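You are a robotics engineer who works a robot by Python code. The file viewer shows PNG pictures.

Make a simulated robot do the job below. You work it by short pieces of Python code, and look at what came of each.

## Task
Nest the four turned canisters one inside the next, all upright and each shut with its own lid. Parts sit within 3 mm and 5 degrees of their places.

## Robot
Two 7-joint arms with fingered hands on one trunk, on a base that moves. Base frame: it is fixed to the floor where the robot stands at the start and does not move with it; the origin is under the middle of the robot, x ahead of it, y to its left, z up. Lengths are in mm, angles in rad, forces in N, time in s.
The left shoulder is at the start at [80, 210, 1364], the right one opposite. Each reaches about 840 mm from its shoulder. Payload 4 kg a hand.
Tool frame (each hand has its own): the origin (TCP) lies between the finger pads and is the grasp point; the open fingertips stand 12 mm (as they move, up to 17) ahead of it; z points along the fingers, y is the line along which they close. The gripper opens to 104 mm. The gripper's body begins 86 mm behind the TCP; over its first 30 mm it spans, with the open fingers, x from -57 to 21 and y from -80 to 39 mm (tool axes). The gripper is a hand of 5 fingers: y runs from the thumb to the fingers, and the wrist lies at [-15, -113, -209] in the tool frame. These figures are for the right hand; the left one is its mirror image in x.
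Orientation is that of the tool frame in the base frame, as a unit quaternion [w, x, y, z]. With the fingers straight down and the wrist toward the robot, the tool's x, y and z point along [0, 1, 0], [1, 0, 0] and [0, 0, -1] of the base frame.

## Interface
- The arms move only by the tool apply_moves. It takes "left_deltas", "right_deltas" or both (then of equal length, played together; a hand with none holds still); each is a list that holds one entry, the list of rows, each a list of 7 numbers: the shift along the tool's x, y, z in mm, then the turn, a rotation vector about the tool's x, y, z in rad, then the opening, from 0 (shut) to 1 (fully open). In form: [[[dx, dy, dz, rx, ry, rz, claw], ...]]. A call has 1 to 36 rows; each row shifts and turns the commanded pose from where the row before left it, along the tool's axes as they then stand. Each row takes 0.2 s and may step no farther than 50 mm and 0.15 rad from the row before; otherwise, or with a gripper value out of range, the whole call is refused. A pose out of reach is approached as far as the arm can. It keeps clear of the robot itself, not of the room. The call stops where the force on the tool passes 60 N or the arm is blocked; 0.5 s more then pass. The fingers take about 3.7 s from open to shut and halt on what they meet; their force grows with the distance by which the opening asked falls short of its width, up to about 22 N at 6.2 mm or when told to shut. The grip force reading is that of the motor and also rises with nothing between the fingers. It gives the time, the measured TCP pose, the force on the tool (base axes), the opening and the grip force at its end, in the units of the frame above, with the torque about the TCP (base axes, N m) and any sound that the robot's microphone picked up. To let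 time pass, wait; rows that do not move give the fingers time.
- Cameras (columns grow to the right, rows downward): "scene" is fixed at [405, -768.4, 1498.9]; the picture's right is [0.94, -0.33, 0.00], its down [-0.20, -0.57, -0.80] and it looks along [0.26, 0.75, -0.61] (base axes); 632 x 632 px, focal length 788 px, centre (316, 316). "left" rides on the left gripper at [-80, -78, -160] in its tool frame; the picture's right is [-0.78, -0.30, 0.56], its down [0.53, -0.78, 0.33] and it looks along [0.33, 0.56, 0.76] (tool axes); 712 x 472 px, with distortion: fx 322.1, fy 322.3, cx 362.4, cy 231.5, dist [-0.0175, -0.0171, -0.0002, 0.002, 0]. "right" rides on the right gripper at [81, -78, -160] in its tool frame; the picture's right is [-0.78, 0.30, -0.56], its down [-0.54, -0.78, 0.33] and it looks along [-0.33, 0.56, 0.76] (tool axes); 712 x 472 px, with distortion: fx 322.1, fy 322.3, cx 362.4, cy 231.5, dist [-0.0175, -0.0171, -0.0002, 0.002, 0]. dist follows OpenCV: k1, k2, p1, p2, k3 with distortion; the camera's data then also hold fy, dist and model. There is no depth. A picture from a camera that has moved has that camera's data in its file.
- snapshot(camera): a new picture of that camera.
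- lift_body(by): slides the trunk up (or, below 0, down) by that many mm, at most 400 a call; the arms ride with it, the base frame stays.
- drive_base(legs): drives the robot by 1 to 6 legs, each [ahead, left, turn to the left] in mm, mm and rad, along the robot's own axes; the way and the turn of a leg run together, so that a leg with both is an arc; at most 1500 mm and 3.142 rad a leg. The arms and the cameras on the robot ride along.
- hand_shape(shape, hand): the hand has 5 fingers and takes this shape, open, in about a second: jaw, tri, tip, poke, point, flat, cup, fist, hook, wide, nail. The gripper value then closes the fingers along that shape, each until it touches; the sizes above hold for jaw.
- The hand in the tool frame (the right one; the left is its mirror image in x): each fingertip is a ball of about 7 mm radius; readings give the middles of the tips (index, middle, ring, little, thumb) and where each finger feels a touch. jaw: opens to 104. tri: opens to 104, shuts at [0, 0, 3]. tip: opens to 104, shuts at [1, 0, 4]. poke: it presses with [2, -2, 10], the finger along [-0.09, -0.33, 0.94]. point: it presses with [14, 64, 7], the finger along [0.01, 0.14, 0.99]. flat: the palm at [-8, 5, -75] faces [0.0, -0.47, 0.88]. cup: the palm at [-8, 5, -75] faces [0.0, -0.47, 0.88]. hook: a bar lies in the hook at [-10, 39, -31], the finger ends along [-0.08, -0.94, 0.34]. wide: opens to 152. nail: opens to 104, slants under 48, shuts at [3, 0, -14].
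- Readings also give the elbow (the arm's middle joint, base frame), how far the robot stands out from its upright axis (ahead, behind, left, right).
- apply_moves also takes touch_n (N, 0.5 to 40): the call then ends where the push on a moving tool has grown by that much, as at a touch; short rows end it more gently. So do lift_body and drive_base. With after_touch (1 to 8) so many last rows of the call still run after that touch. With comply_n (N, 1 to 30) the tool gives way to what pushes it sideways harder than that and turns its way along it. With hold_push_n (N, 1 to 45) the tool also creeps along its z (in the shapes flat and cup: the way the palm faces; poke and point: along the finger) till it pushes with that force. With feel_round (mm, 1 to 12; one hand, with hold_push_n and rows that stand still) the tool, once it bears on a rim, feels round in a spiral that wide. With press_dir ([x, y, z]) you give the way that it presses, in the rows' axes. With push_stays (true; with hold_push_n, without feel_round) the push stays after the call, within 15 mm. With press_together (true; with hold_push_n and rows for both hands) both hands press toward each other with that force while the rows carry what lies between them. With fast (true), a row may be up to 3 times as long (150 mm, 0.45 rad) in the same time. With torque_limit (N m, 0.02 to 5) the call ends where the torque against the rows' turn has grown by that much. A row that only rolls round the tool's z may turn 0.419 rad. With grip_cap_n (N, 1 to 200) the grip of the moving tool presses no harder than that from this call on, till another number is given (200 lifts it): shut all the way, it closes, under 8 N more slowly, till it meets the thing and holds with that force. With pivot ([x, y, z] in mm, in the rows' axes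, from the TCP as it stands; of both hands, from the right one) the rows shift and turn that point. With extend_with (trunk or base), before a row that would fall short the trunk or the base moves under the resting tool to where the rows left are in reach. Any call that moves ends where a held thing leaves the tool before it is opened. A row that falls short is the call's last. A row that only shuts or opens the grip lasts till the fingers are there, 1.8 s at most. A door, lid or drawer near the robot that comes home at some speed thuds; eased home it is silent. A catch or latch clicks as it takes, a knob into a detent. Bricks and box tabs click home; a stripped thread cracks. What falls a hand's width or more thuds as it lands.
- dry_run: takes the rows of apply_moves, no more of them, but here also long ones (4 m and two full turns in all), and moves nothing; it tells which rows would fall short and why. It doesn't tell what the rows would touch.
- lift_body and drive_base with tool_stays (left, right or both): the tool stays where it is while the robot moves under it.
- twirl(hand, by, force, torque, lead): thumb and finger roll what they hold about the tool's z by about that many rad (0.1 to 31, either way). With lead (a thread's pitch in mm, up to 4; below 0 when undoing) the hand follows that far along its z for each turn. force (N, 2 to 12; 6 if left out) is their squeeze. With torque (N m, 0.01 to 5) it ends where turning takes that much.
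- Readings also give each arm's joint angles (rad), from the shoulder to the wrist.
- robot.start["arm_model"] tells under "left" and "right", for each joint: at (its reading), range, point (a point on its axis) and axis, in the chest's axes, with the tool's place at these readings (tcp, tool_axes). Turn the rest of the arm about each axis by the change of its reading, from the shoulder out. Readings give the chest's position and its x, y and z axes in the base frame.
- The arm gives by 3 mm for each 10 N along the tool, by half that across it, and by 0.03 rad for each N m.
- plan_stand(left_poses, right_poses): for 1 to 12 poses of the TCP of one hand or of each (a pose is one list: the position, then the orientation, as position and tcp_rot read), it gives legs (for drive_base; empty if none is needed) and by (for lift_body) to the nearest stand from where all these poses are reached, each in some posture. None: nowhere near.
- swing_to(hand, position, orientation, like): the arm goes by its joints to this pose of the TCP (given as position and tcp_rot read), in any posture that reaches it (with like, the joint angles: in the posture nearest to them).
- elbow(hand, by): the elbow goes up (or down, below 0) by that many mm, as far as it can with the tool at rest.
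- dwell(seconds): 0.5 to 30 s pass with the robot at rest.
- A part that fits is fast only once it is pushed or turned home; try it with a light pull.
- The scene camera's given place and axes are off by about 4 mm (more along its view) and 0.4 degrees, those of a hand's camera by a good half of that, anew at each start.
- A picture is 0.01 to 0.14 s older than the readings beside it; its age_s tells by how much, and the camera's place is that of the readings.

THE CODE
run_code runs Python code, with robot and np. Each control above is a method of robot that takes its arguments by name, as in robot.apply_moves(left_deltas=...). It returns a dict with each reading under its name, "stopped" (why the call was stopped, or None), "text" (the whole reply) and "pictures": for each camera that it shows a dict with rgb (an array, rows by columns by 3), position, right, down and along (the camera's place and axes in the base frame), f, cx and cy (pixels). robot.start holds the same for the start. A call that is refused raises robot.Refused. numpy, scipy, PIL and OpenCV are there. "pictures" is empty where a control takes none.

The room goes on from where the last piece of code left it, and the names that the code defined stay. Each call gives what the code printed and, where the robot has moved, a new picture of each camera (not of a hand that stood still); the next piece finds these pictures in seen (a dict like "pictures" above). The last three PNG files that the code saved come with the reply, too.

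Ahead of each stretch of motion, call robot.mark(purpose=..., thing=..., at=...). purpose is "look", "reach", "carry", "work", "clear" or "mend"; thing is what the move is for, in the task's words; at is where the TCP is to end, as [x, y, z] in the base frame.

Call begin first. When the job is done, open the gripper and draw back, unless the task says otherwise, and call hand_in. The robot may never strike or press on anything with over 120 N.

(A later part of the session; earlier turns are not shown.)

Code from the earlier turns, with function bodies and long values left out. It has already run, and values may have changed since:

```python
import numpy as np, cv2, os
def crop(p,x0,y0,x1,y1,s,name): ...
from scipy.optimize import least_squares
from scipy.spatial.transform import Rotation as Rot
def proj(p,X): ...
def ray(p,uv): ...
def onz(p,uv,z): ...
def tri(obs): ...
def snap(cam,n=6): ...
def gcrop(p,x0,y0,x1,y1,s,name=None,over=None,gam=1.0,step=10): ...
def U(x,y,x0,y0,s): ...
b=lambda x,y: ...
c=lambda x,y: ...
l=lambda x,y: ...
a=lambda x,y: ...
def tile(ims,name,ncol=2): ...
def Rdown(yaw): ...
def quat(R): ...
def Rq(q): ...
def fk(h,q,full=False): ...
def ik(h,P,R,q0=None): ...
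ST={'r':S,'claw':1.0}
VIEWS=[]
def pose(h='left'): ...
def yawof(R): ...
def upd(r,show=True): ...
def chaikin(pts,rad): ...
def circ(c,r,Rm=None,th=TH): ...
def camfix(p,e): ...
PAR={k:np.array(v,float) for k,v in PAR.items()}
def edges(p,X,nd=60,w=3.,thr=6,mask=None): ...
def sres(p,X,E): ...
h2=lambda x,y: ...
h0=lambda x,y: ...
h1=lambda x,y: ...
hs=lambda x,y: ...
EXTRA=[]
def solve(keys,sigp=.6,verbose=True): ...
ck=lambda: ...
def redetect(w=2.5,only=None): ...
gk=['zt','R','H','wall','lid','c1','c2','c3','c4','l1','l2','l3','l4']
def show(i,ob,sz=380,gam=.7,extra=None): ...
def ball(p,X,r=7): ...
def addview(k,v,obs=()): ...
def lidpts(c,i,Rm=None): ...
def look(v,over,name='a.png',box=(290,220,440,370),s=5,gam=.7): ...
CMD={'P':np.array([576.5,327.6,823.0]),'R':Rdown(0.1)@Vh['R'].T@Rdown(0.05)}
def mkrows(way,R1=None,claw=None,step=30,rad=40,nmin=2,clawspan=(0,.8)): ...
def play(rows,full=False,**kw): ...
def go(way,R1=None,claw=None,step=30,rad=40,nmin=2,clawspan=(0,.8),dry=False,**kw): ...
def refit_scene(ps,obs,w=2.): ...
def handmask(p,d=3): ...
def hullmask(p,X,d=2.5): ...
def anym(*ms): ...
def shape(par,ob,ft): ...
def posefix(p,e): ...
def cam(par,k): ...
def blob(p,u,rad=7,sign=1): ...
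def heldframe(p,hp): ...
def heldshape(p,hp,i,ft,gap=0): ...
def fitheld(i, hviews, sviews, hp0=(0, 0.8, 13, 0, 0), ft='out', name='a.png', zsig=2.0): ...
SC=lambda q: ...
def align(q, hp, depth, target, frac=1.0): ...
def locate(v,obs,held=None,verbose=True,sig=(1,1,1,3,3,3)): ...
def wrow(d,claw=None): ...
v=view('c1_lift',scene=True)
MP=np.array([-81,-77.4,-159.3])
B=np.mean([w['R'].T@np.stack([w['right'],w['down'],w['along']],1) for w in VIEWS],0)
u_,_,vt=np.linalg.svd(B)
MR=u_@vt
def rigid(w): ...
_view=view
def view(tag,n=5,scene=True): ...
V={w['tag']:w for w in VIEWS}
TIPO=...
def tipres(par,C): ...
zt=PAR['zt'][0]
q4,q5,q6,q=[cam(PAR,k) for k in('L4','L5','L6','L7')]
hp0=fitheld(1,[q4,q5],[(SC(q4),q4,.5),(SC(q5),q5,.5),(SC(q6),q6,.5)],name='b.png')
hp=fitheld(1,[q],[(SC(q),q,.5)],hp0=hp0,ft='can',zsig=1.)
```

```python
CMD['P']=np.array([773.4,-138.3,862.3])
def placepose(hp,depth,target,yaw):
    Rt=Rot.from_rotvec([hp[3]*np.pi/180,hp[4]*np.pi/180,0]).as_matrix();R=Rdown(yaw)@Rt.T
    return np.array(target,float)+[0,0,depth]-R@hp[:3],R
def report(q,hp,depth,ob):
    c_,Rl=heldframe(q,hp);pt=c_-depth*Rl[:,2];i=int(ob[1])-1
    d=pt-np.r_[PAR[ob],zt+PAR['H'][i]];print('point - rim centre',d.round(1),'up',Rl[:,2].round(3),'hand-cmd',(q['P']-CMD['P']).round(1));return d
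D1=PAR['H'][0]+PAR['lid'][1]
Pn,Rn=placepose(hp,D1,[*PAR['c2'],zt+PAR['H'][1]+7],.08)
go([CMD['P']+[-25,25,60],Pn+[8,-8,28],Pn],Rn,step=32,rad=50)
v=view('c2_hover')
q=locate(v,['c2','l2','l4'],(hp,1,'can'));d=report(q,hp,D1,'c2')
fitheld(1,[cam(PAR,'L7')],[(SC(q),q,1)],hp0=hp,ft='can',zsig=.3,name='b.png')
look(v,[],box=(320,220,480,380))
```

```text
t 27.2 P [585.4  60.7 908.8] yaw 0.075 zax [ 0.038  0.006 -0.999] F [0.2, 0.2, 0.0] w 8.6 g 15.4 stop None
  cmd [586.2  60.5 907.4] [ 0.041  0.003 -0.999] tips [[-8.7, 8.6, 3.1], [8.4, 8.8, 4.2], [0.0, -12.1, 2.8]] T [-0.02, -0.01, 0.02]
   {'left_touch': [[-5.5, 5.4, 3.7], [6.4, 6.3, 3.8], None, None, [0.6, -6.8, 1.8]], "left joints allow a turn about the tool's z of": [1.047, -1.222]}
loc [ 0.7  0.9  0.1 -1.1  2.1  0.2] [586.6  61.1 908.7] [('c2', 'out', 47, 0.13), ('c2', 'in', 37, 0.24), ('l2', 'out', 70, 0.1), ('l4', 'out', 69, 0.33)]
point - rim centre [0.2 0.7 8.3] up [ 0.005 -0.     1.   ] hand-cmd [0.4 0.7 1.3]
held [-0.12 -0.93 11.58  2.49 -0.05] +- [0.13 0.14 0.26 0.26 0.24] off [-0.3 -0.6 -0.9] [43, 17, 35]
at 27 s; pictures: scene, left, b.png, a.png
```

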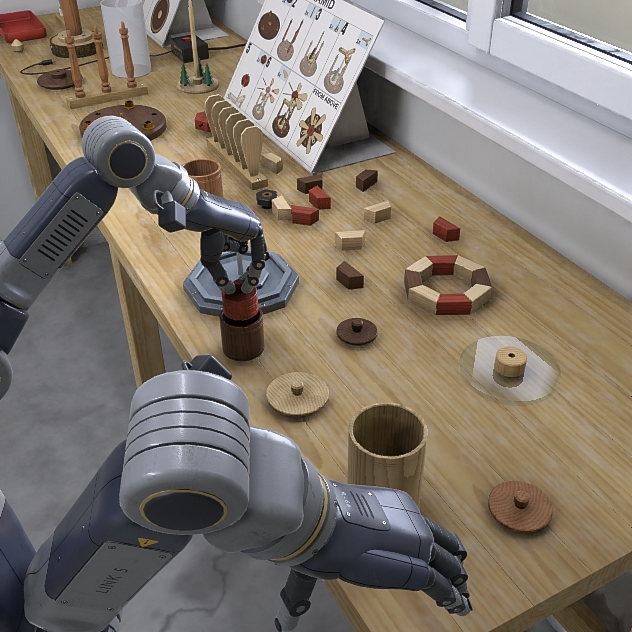

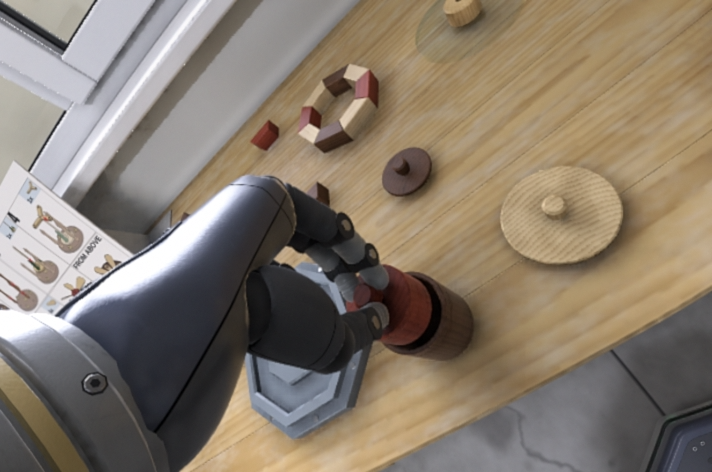

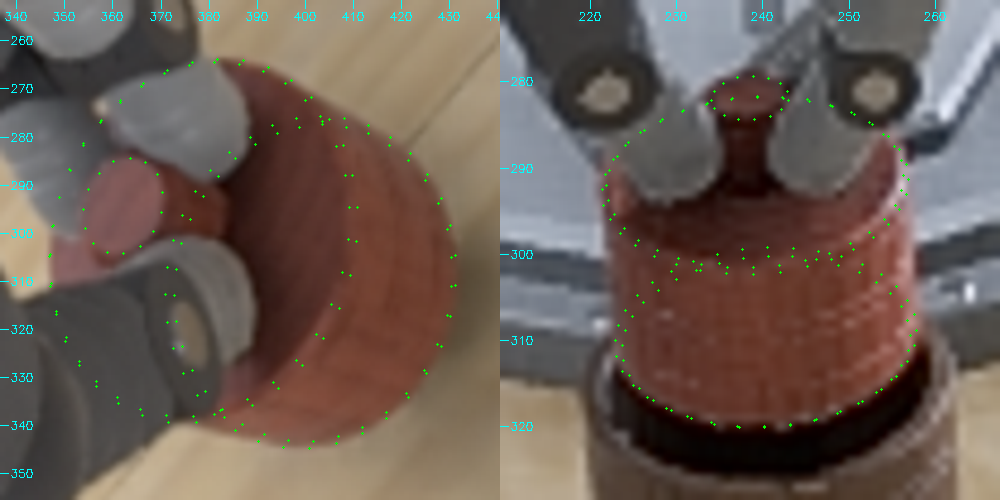

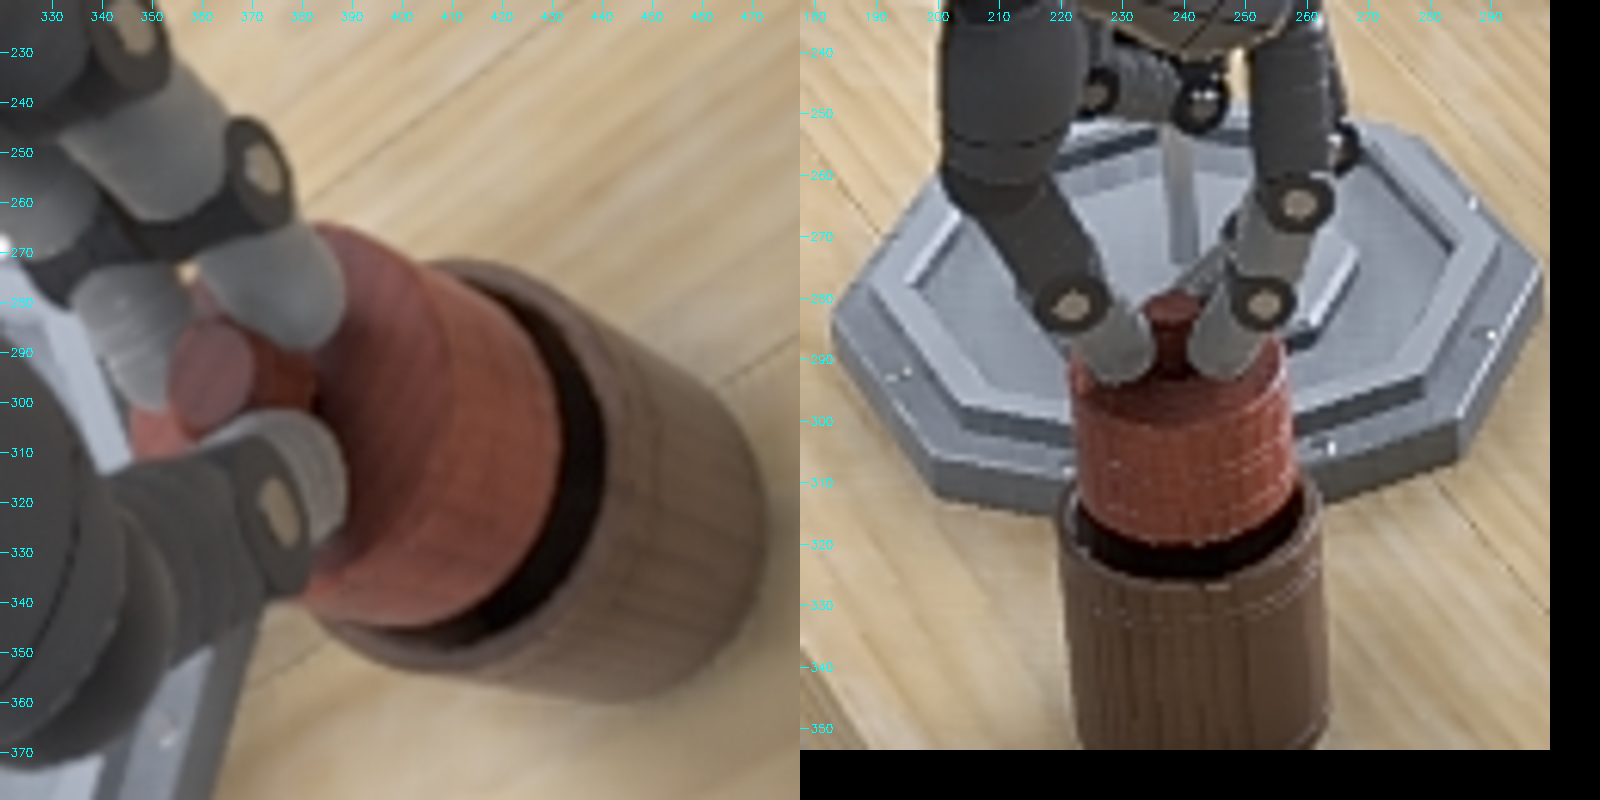

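```python
rows=[wrow([0,-.4,-2.2]),wrow([0,0,-3]),wrow([0,0,-3]),wrow([0,0,-3]),wrow([0,0,-4])]+[wrow([0,0,-5])]*5+[wrow([0,0,-4]),wrow([0,0,-3]),wrow([0,0,-2])]
r=play(rows,touch_n=3)
v=view('c2_in')
q=locate(v,['c2','l2','l4'],(hp,1,'out'));d=report(q,hp,0,'c2')
look(v,[],box=(320,220,480,380))
```

```text
t 30.1 P [585.6  60.4 858.7] yaw 0.075 zax [ 0.038  0.006 -0.999] F [-0.5, -0.4, 2.0] w 8.6 g 15.0 stop None
  cmd [586.2  60.1 858.2] [ 0.041  0.003 -0.999] tips [[-9.1, 7.3, 2.7], [8.4, 8.8, 4.2], [0.0, -12.1, 2.8]] T [0.02, 0.01, 0.02]
   {'left_touch': [[-6.0, 4.7, 3.2], [7.3, 7.1, 3.6], None, None, [1.0, -7.2, 2.4]], "left joints allow a turn about the tool's z of": [3.84, -1.396]}
loc [-0.2  0.4  1.2 -2.3 -1.2  1. ] [586.6  60.  860.1] [('c2', 'out', 39, 0.13), ('c2', 'in', 9, 1.04), ('l2', 'out', 63, 0.12), ('l4', 'out', 70, 0.26)]
point - rim centre [ 0.3 -0.5 -9.9] up [0.001 0.001 1.   ] hand-cmd [ 0.3 -0.1  1.9]
at 30 s; pictures: scene, left, a.png
```

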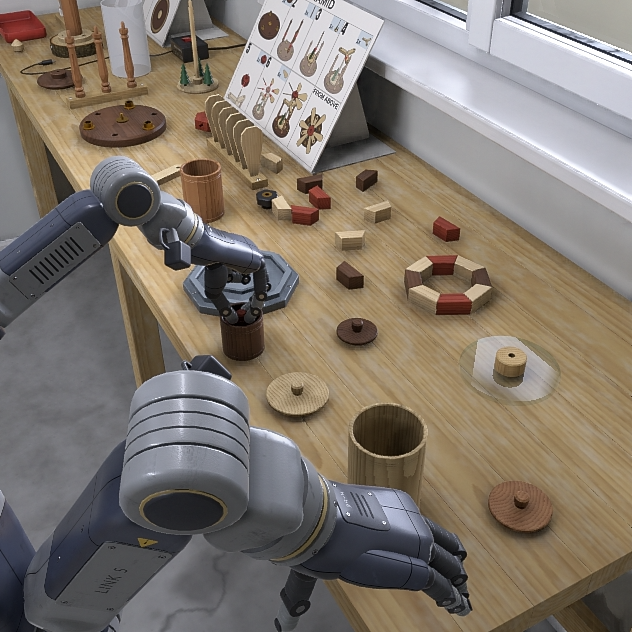

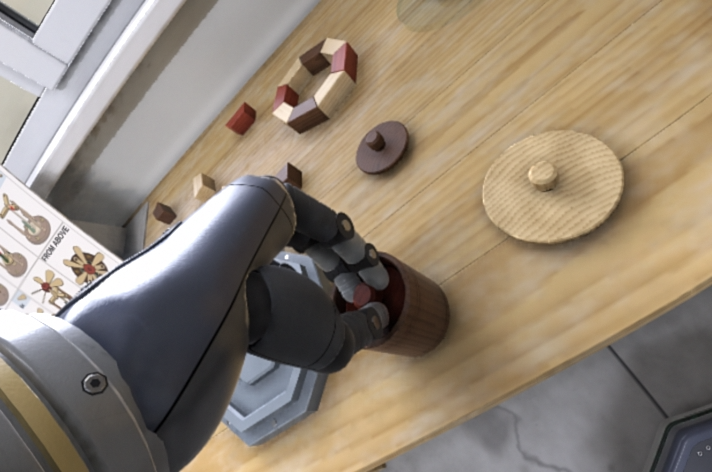

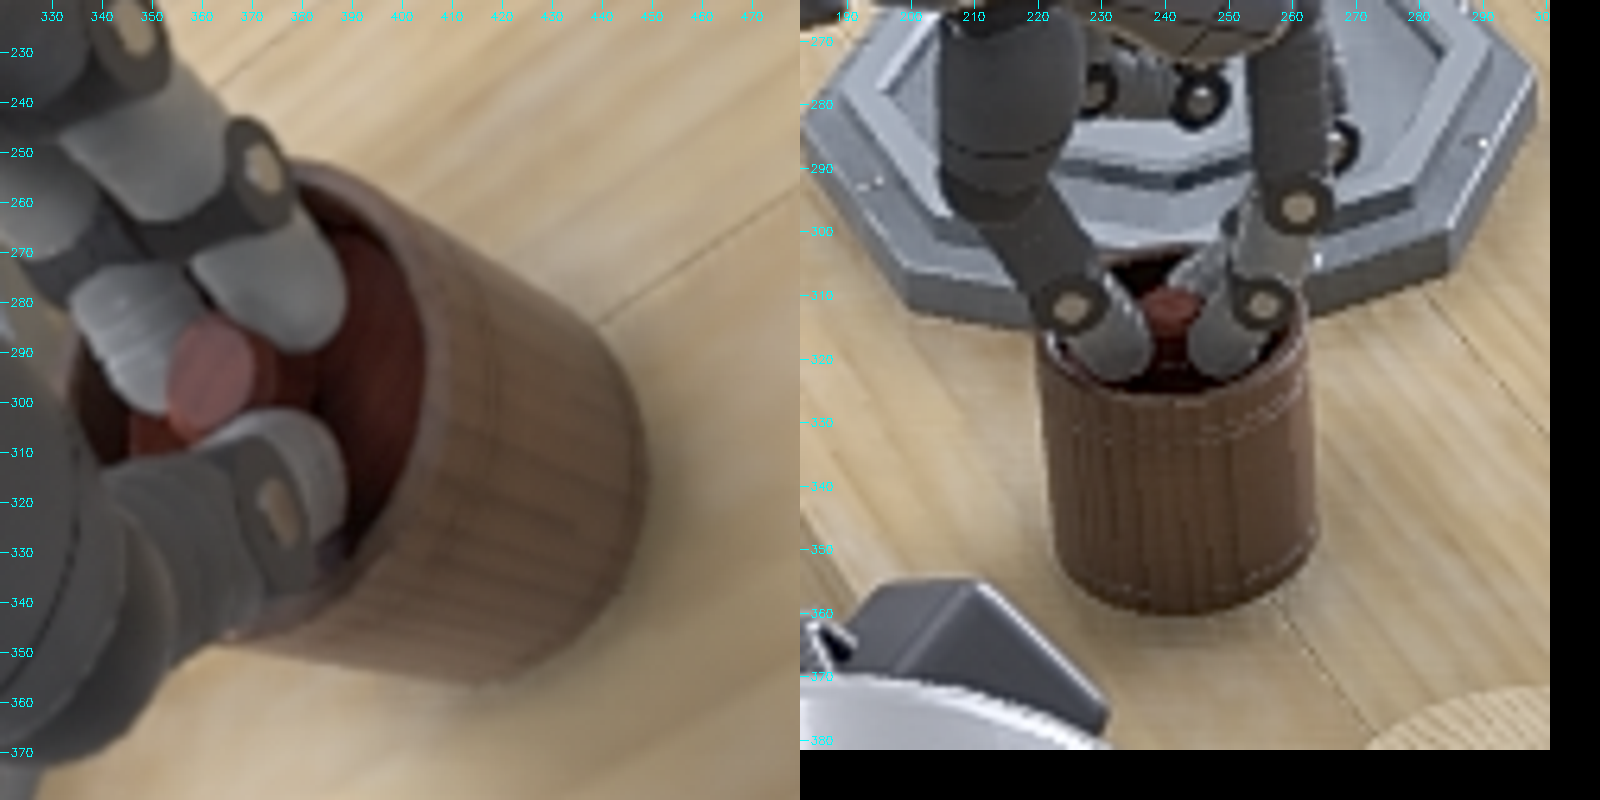

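```python
robot.mark(purpose='clear',thing='red canister, inside the dark canister',at=[586,60,885])
r=play([wrow([0,0,0],.15),wrow([0,0,2],.15),wrow([0,0,6],.15),wrow([0,0,10],.15),wrow([1,0,8],.17)])
v=view('c2_rel')
look(v,[],box=(320,220,480,380),gam=.55)
refit_scene(v['scene'],['c2','l2']);
```

```text
t 32.0 P [586.4  62.1 885. ] yaw 0.078 zax [ 0.037  0.004 -0.999] F [-0.4, -0.2, 0.1] w 15.8 g 0.1 stop None
  cmd [587.2  60.1 884.2] [ 0.041  0.003 -0.999] tips [[-8.7, 15.2, 4.0], [8.8, 15.7, 4.1], [0.0, -16.8, 3.2]] T [-0.03, -0.01, -0.01]
   {"left joints allow a turn about the tool's z of": [1.222, -1.396]}
c2 [586.5  61.3] shift [0.7 1. ] inl 64 / 96
l2 [744.4  35.4] shift [ 0.1 -0.2] inl 44 / 48
at 32 s; pictures: scene, left, a.png
```

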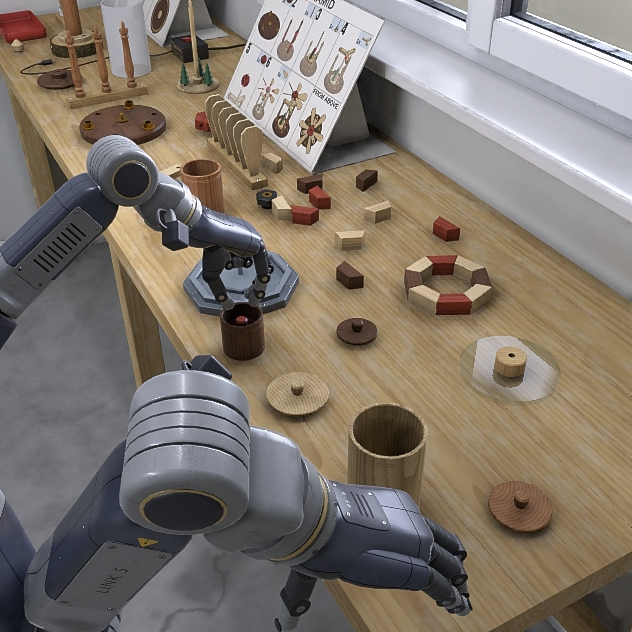

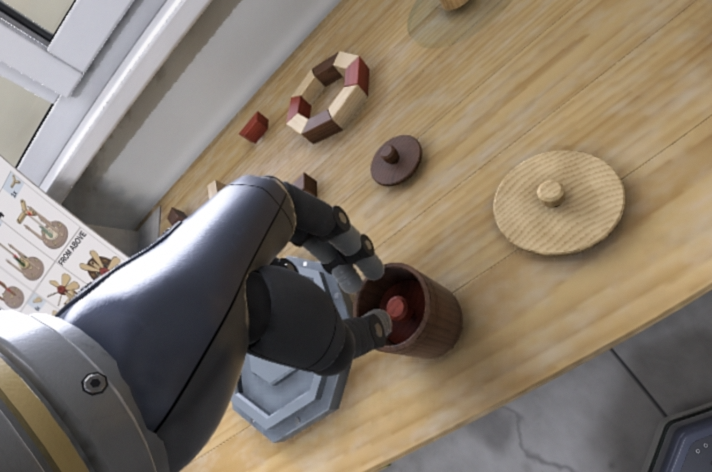

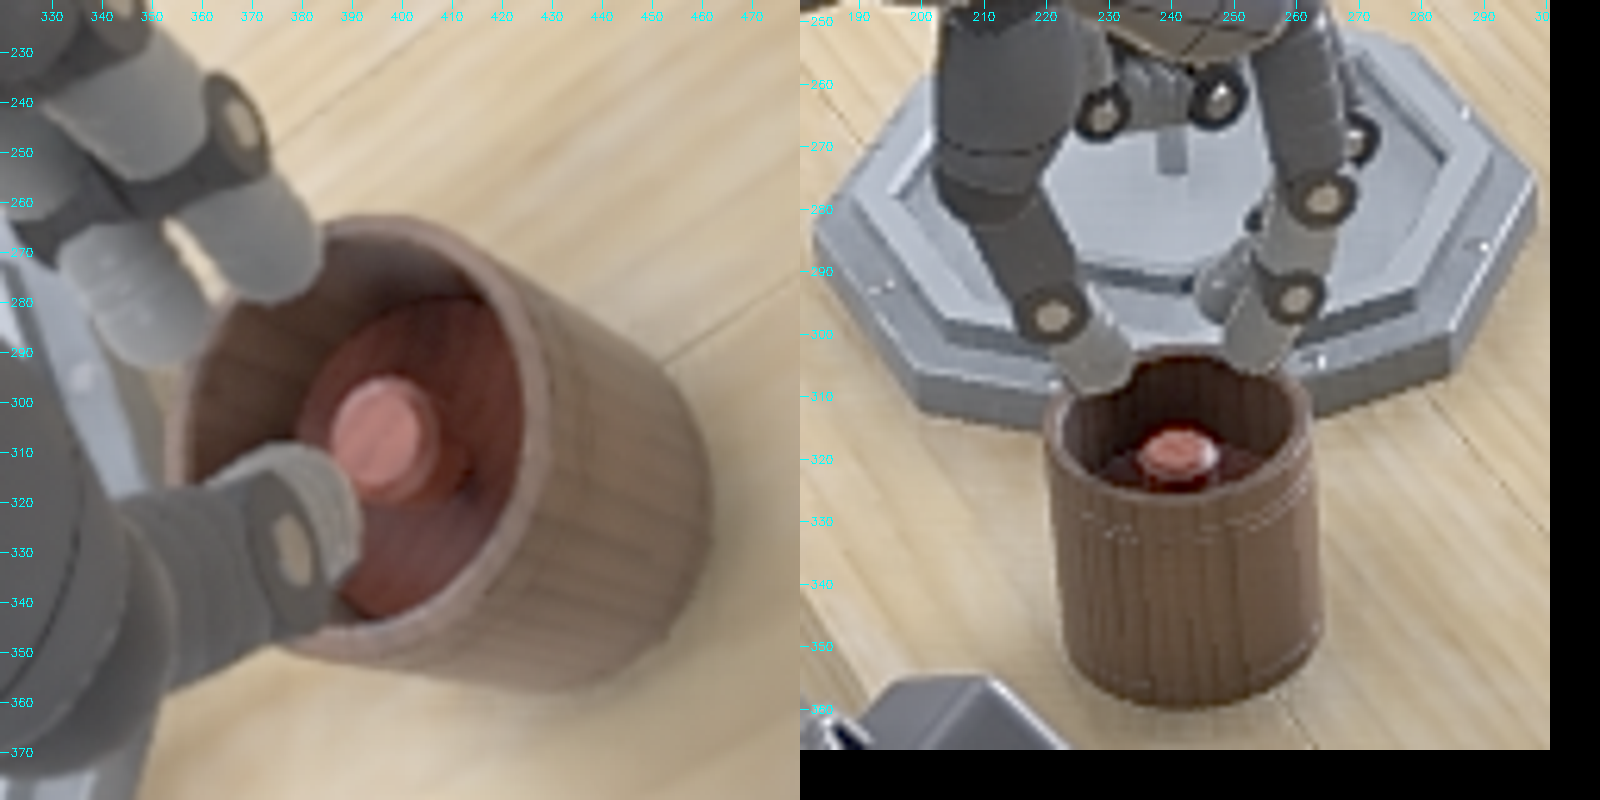

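```python
def relocate(v,ob,others,w=2.5):
    # joint fit of a part's place and the hand's pose, from the hand and scene pictures
    p0=camfix(v,PAR['left']);ps=camfix(v['scene'],PAR['scene']);x=np.r_[np.zeros(6),PAR[ob]];par=dict(PAR);hm=handmask(p0);hs_=handmask(ps,2)
    rob=lambda r:np.sign(r)*np.sqrt(2*np.log1p(r*r/2));fts=lambda o:['out','in'] if o[0]=='c' else ['out']
    for ww in(w+1.5,w,1.5):
        par[ob]=x[6:];p=posefix(p0,x[:6])
        Eh=[(o,ft,edges(p,shape(par,o,ft),nd=72,w=ww,mask=hm)) for o in[ob]+others for ft in fts(o)]
        Es=[(ob,ft,edges(ps,shape(par,ob,ft),nd=48,w=min(ww,2),mask=hs_)) for ft in fts(ob)]
        def f(x):
            par[ob]=x[6:];p=posefix(p0,x[:6]);sg=.3 if ww<3 else .7
            return np.concatenate([x[:6]/[1,1,1,3,3,3]]+[.5*rob(sres(p,shape(par,o,ft),E)/sg) for o,ft,E in Eh if len(E)]+[.5*rob(sres(ps,shape(par,o,ft),E)/sg) for o,ft,E in Es if len(E)])
        x=least_squares(f,x).x
    print(ob,x[6:].round(1),'shift',(x[6:]-PAR[ob]).round(1),'hand',x[:6].round(1),[len(e[2]) for e in Eh+Es]);PAR[ob]=x[6:].copy();return posefix(p0,x[:6])
q=relocate(v,'c2',['l2','l4'])
X,e=tri([(q,U(381,436,320,220,5)),(SC(q),U(1178-800,447,181,247,6.25))]);print('red knob top',X.round(1),e,'rim',zt+PAR['H'][1])
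KOFF=np.array([0,-.5,0])
R=Rdown(0.02);tgt=np.r_[PAR['l2'],zt+25]-R@KOFF
robot.mark(purpose='reach',thing='lid of the dark canister',at=[float(tgt[0]),float(tgt[1]),821])
go([[tgt[0]-20,tgt[1]+3,895],tgt],R,claw=.29,step=28,rad=55,clawspan=(.1,.6))
v=view('l2_near');q=relocate(v,'l2',['l4']);print('lid in tool',(q['R'].T@(np.r_[PAR['l2'],zt+PAR['lid'][0]]-q['P'])).round(1))
look(v,[],box=(310,220,470,380))
```

```text
c2 [586.4  60.9] shift [0.6 0.6] hand [-0.2  0.5 -0.2 -2.8 -2.5 -0.1] [48, 51, 65, 69, 28, 36]
red knob top [585.1  58.7 853.5] [array([-0.2, -0.3]), array([-0.1,  0.1])] rim 858.4167146532084
t 34.7 P [745.   36.8 824.9] yaw 0.023 zax [-0.004  0.001 -1.   ] F [-0.8, 0.2, 0.0] w 28.2 g 0.1 stop None
  cmd [744.7  35.6 825.7] [ 0.  0. -1.] tips [[-8.7, 21.3, 4.5], [8.9, 22.3, 4.1], [0.6, -22.5, 3.2]] T [0.01, 0.02, 0.01]
   {"left joints allow a turn about the tool's z of": [2.094, -2.269]}
l2 [744.   35.5] shift [-0.2 -0.1] hand [ 0.6  0.7  1.1  0.6 -0.5 -0.2] [39, 22, 38]
lid in tool [-1. -1. 16.]
at 35 s; pictures: scene, left, a.png
```

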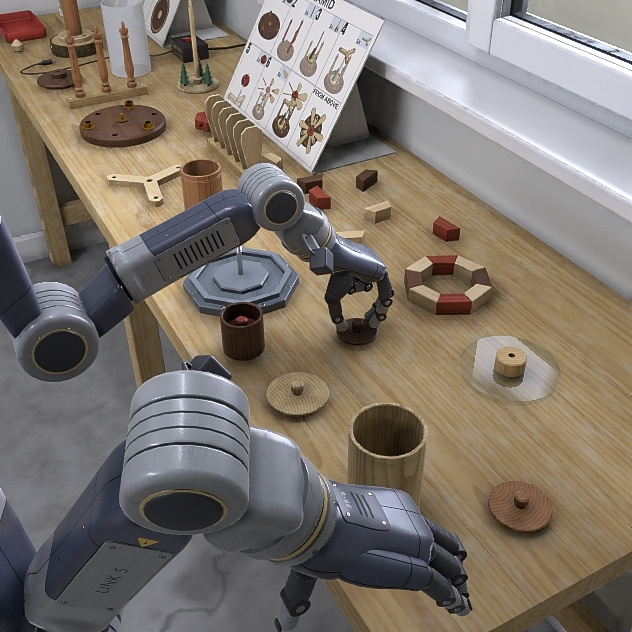

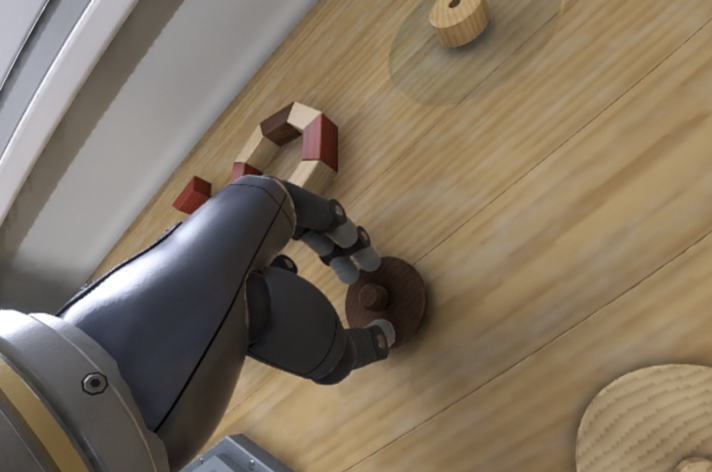

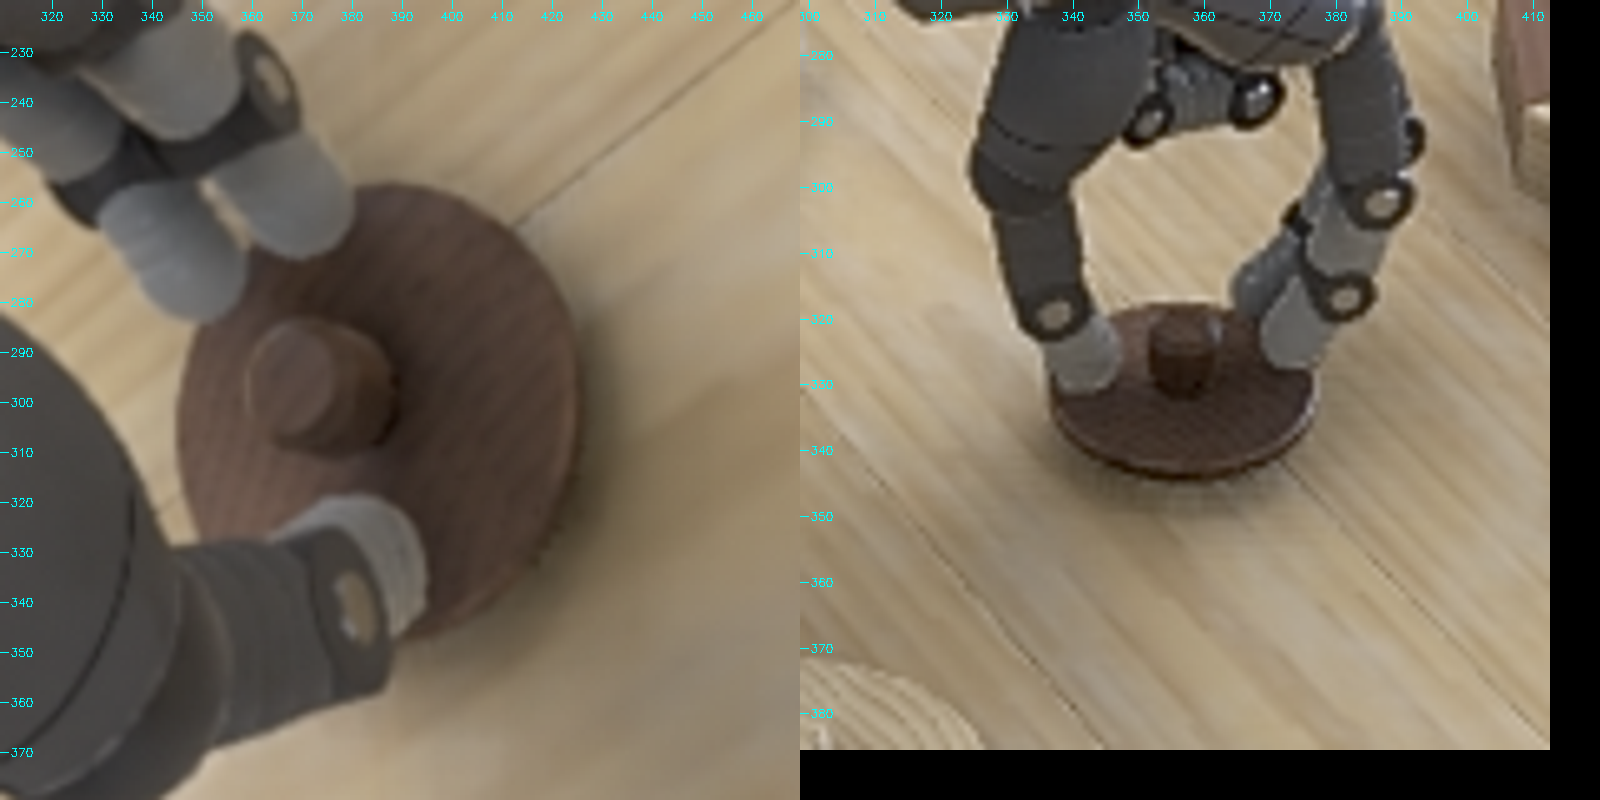

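```python
def grasp(q,ob):
    d=q['R'].T@(np.r_[PAR[ob],zt+PAR['lid'][0]]-q['P'])-[-.2,-.6,12.]
    return play([[*(d*.6),0,0,0,ST['claw']],[*(d*.4),0,0,0,ST['claw']-.04],[0,0,0,0,0,0,0]],grip_cap_n=15)
r=grasp(q,'l2')
ok=sum(t is not None for t in r.get('left_touch',[]))==3 and 6<r['left_gripper_width']<12
if ok:
    vg=view('l2_grip');qg=locate(vg,['l4'],sig=(.7,.7,.7,2,2,2))
    hp=fitheld(2,[qg],[(SC(qg),qg,1)],hp0=(-.3,-.8,11.7,1.4,0),zsig=.7,name='b.png')
    Pn,Rn=placepose(hp,8.1,[*PAR['c2'],zt+PAR['H'][1]+14],.08)
    robot.mark(purpose='carry',thing='dark lid onto the dark canister',at=[float(Pn[0]),float(Pn[1]),873])
    go([CMD['P']+[-5,0,85],Pn+[10,0,18],Pn],Rn,step=28,rad=50)
    v=view('l2_hover');q=locate(v,['c2','l4'],(hp,2,'out'))
    hp=fitheld(2,[q],[(SC(q),q,.7)],hp0=hp,zsig=.4,name='c.png');d=report(q,hp,8.1,'c2')
    look(v,[],box=(320,220,480,380))
```

```text
t 36.9 P [744.4  36.2 821.5] yaw 0.023 zax [-0.003 -0.    -1.   ] F [-1.0, 0.0, -0.3] w 7.6 g 15.7 stop None
  cmd [744.4  34.8 821.6] [ 0.  0. -1.] tips [[-9.0, 9.9, 4.1], [9.9, 10.9, 4.0], [-1.0, -10.7, 1.6]] T [0.01, 0.02, -0.04]
   {'left_touch': [[-5.4, 7.2, 4.4], [7.2, 7.7, 3.8], None, None, [-0.2, -6.0, 3.3]], "left joints allow a turn about the tool's z of": [2.094, -2.269]}
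loc [-0.3 -0.2 -0.2  0.1 -0.1 -0.1] [744.3  35.7 821.4] [('l4', 'out', 22, 0.12)]
held [ 0.31  1.13 12.26  1.51  0.72] +- [0.15 0.16 0.33 0.37 0.32] off [0.3 0.1 0.1] [46, 15, 65]
t 39.8 P [584.9  62.2 894.9] yaw 0.081 zax [ 0.025 -0.012 -1.   ] F [0.3, 0.0, -0.4] w 7.2 g 14.8 stop None
  cmd [584.9  60.6 892.7] [ 0.027 -0.01  -1.   ] tips [[-9.2, 8.6, 4.1], [9.9, 10.6, 3.8], [0.3, -10.1, 3.5]] T [-0.01, -0.03, 0.0]
   {'left_touch': [[-5.8, 6.5, 4.4], [6.0, 7.1, 4.6], None, None, [-0.1, -5.4, 2.8]], "left joints allow a turn about the tool's z of": [3.84, -1.222]}
loc [-0.3  0.2 -0.6 -0.3  1.2 -0.1] [585.   61.4 893.8] [('c2', 'out', 35, 0.13), ('c2', 'in', 25, 0.15), ('l4', 'out', 71, 0.26)]
held [ 0.36  0.76 12.27  1.14  1.06] +- [0.15 0.16 0.3  0.56 0.55] off [-0.4 -0.  -0.1] [42, 12, 14]
point - rim centre [-0.3  0.8 15. ] up [-0.002 -0.004  1.   ] hand-cmd [0.1 0.8 1.1]
at 40 s; pictures: scene, left, b.png, c.png, a.png
```

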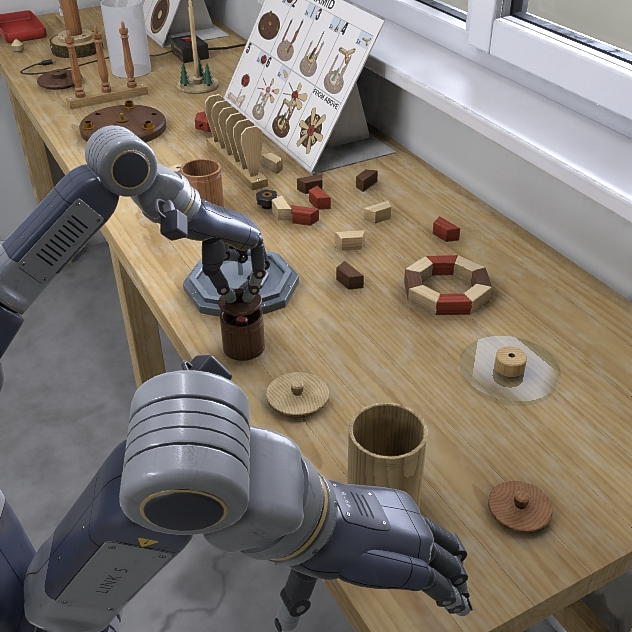

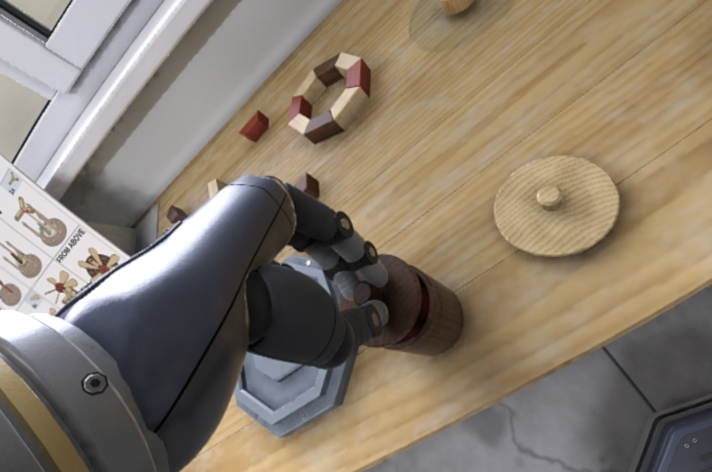

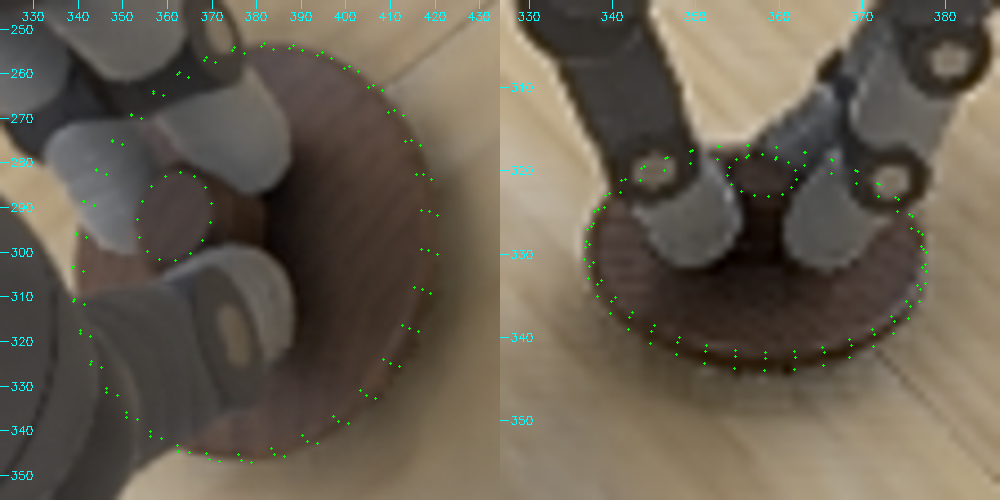

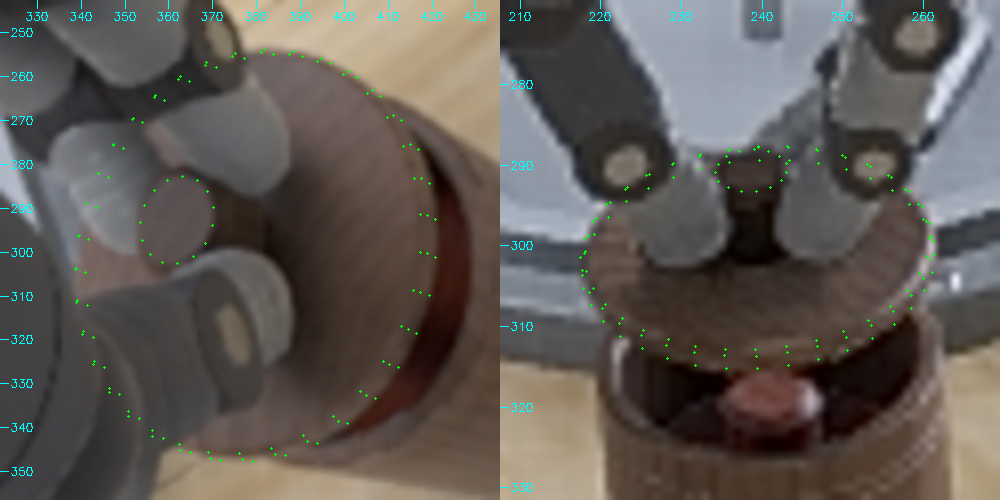

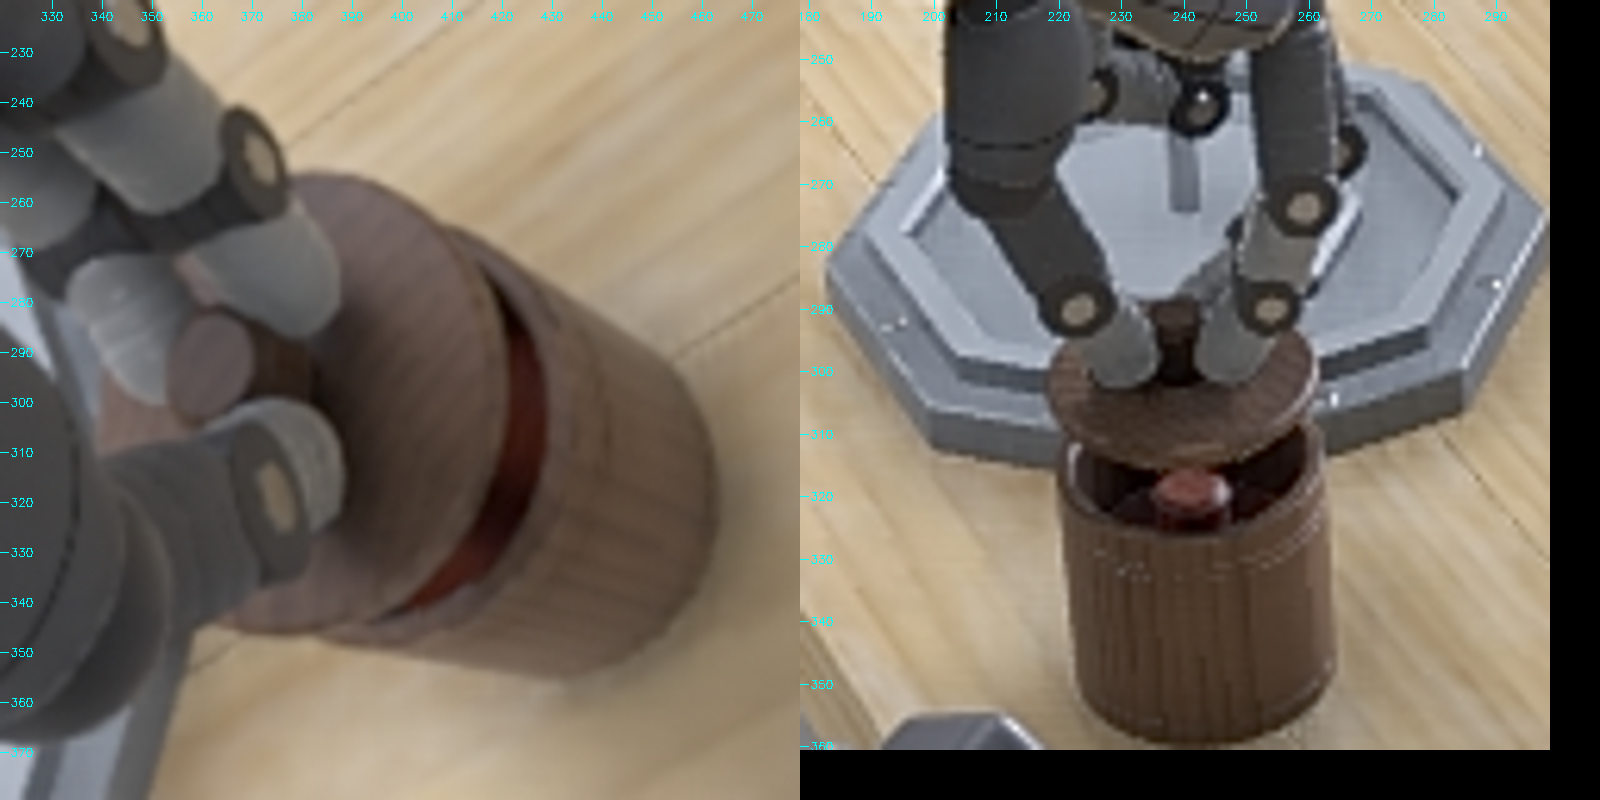

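```python
rows=[wrow([.3,-.4,-3]),wrow([.2,-.4,-4]),wrow([0,0,-3.5]),wrow([0,0,-2.5])]+[wrow([0,0,-1.3])]*8
r=play(rows,touch_n=3)
v=view('l2_touch');q=locate(v,['c2','l4'],(hp,2,'out'),sig=(.8,.8,.6,2,2,2));d=report(q,hp,8.1,'c2')
look(v,[],box=(320,220,480,380))
if d[2]<-1.2:
    robot.mark(purpose='work',thing='press the dark lid home',at=[585.5,60,874])
    r=play([[0,0,0,0,0,0,0]]*6,hold_push_n=18)
    v=view('l2_pressed');q=locate(v,['c2','l4'],(hp,2,'out'),sig=(.8,.8,.6,2,2,2));d=report(q,hp,8.1,'c2')
    look(v,[],'b.png',box=(320,220,480,380))
```

```text
t 42.4 P [585.5  59.9 876.4] yaw 0.081 zax [ 0.025 -0.012 -1.   ] F [-1.1, -0.3, 0.6] w 7.2 g 15.4 stop stopped in row 11 (left hand): the force on the tool changed by as much as was asked; the commanded pose now lies on the row's line, as far along as the tool got
  cmd [585.4  59.8 869.3] [ 0.027 -0.01  -1.   ] tips [[-9.2, 8.6, 4.1], [9.9, 10.6, 3.8], [0.3, -10.1, 3.5]] T [0.02, 0.01, -0.02]
   {'left_touch': [[-6.8, 6.1, 2.4], [5.5, 6.9, 4.7], None, None, [0.0, -6.4, 2.7]], "left joints allow a turn about the tool's z of": [1.222, -1.396], 'stopped in row 11 (left hand)': "the force on the tool changed by as much as was asked; the commanded pose now lies on the row's line, as far along as the tool got"}
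loc [-0.6  0.9  0.4 -0.3  0.6  1. ] [585.6  60.  876.3] [('c2', 'out', 31, 0.24), ('l4', 'out', 72, 0.25)]
point - rim centre [ 0.3 -0.6 -2.5] up [-0.002 -0.006  1.   ] hand-cmd [ 0.1  0.1 -0.1]
t 43.8 P [585.4  60.3 875.4] yaw 0.084 zax [ 0.026 -0.01  -1.   ] F [-3.2, 1.1, 16.8] w 7.4 g 15.1 stop None
  cmd [585.5  59.9 876.4] [ 0.027 -0.01  -1.   ] tips [[-9.2, 8.6, 4.1], [9.9, 10.6, 3.8], [0.3, -10.1, 3.5]] T [-0.08, 0.2, 0.01]
   {'left_mean force': [-2.62, 0.49, 14.26], 'left_touch': [[-5.9, 6.0, 3.2], [6.0, 8.1, 3.1], None, None, [-0.5, -9.5, 6.0]], 'right_mean force': [-0.11, 0.07, 0.05], "left joints allow a turn about the tool's z of": [1.222, -1.396], 'heard': 'snap'}
loc [ 0.1  0.6  0.5 -0.5 -0.   1.9] [585.5  59.9 874.9] [('c2', 'out', 31, 0.25), ('l4', 'out', 70, 0.25)]
point - rim centre [ 0.2 -0.6 -3.8] up [-0.006 -0.006  1.   ] hand-cmd [ 0.1 -0.4 -0.5]
at 44 s; pictures: scene, left, a.png, b.png
```

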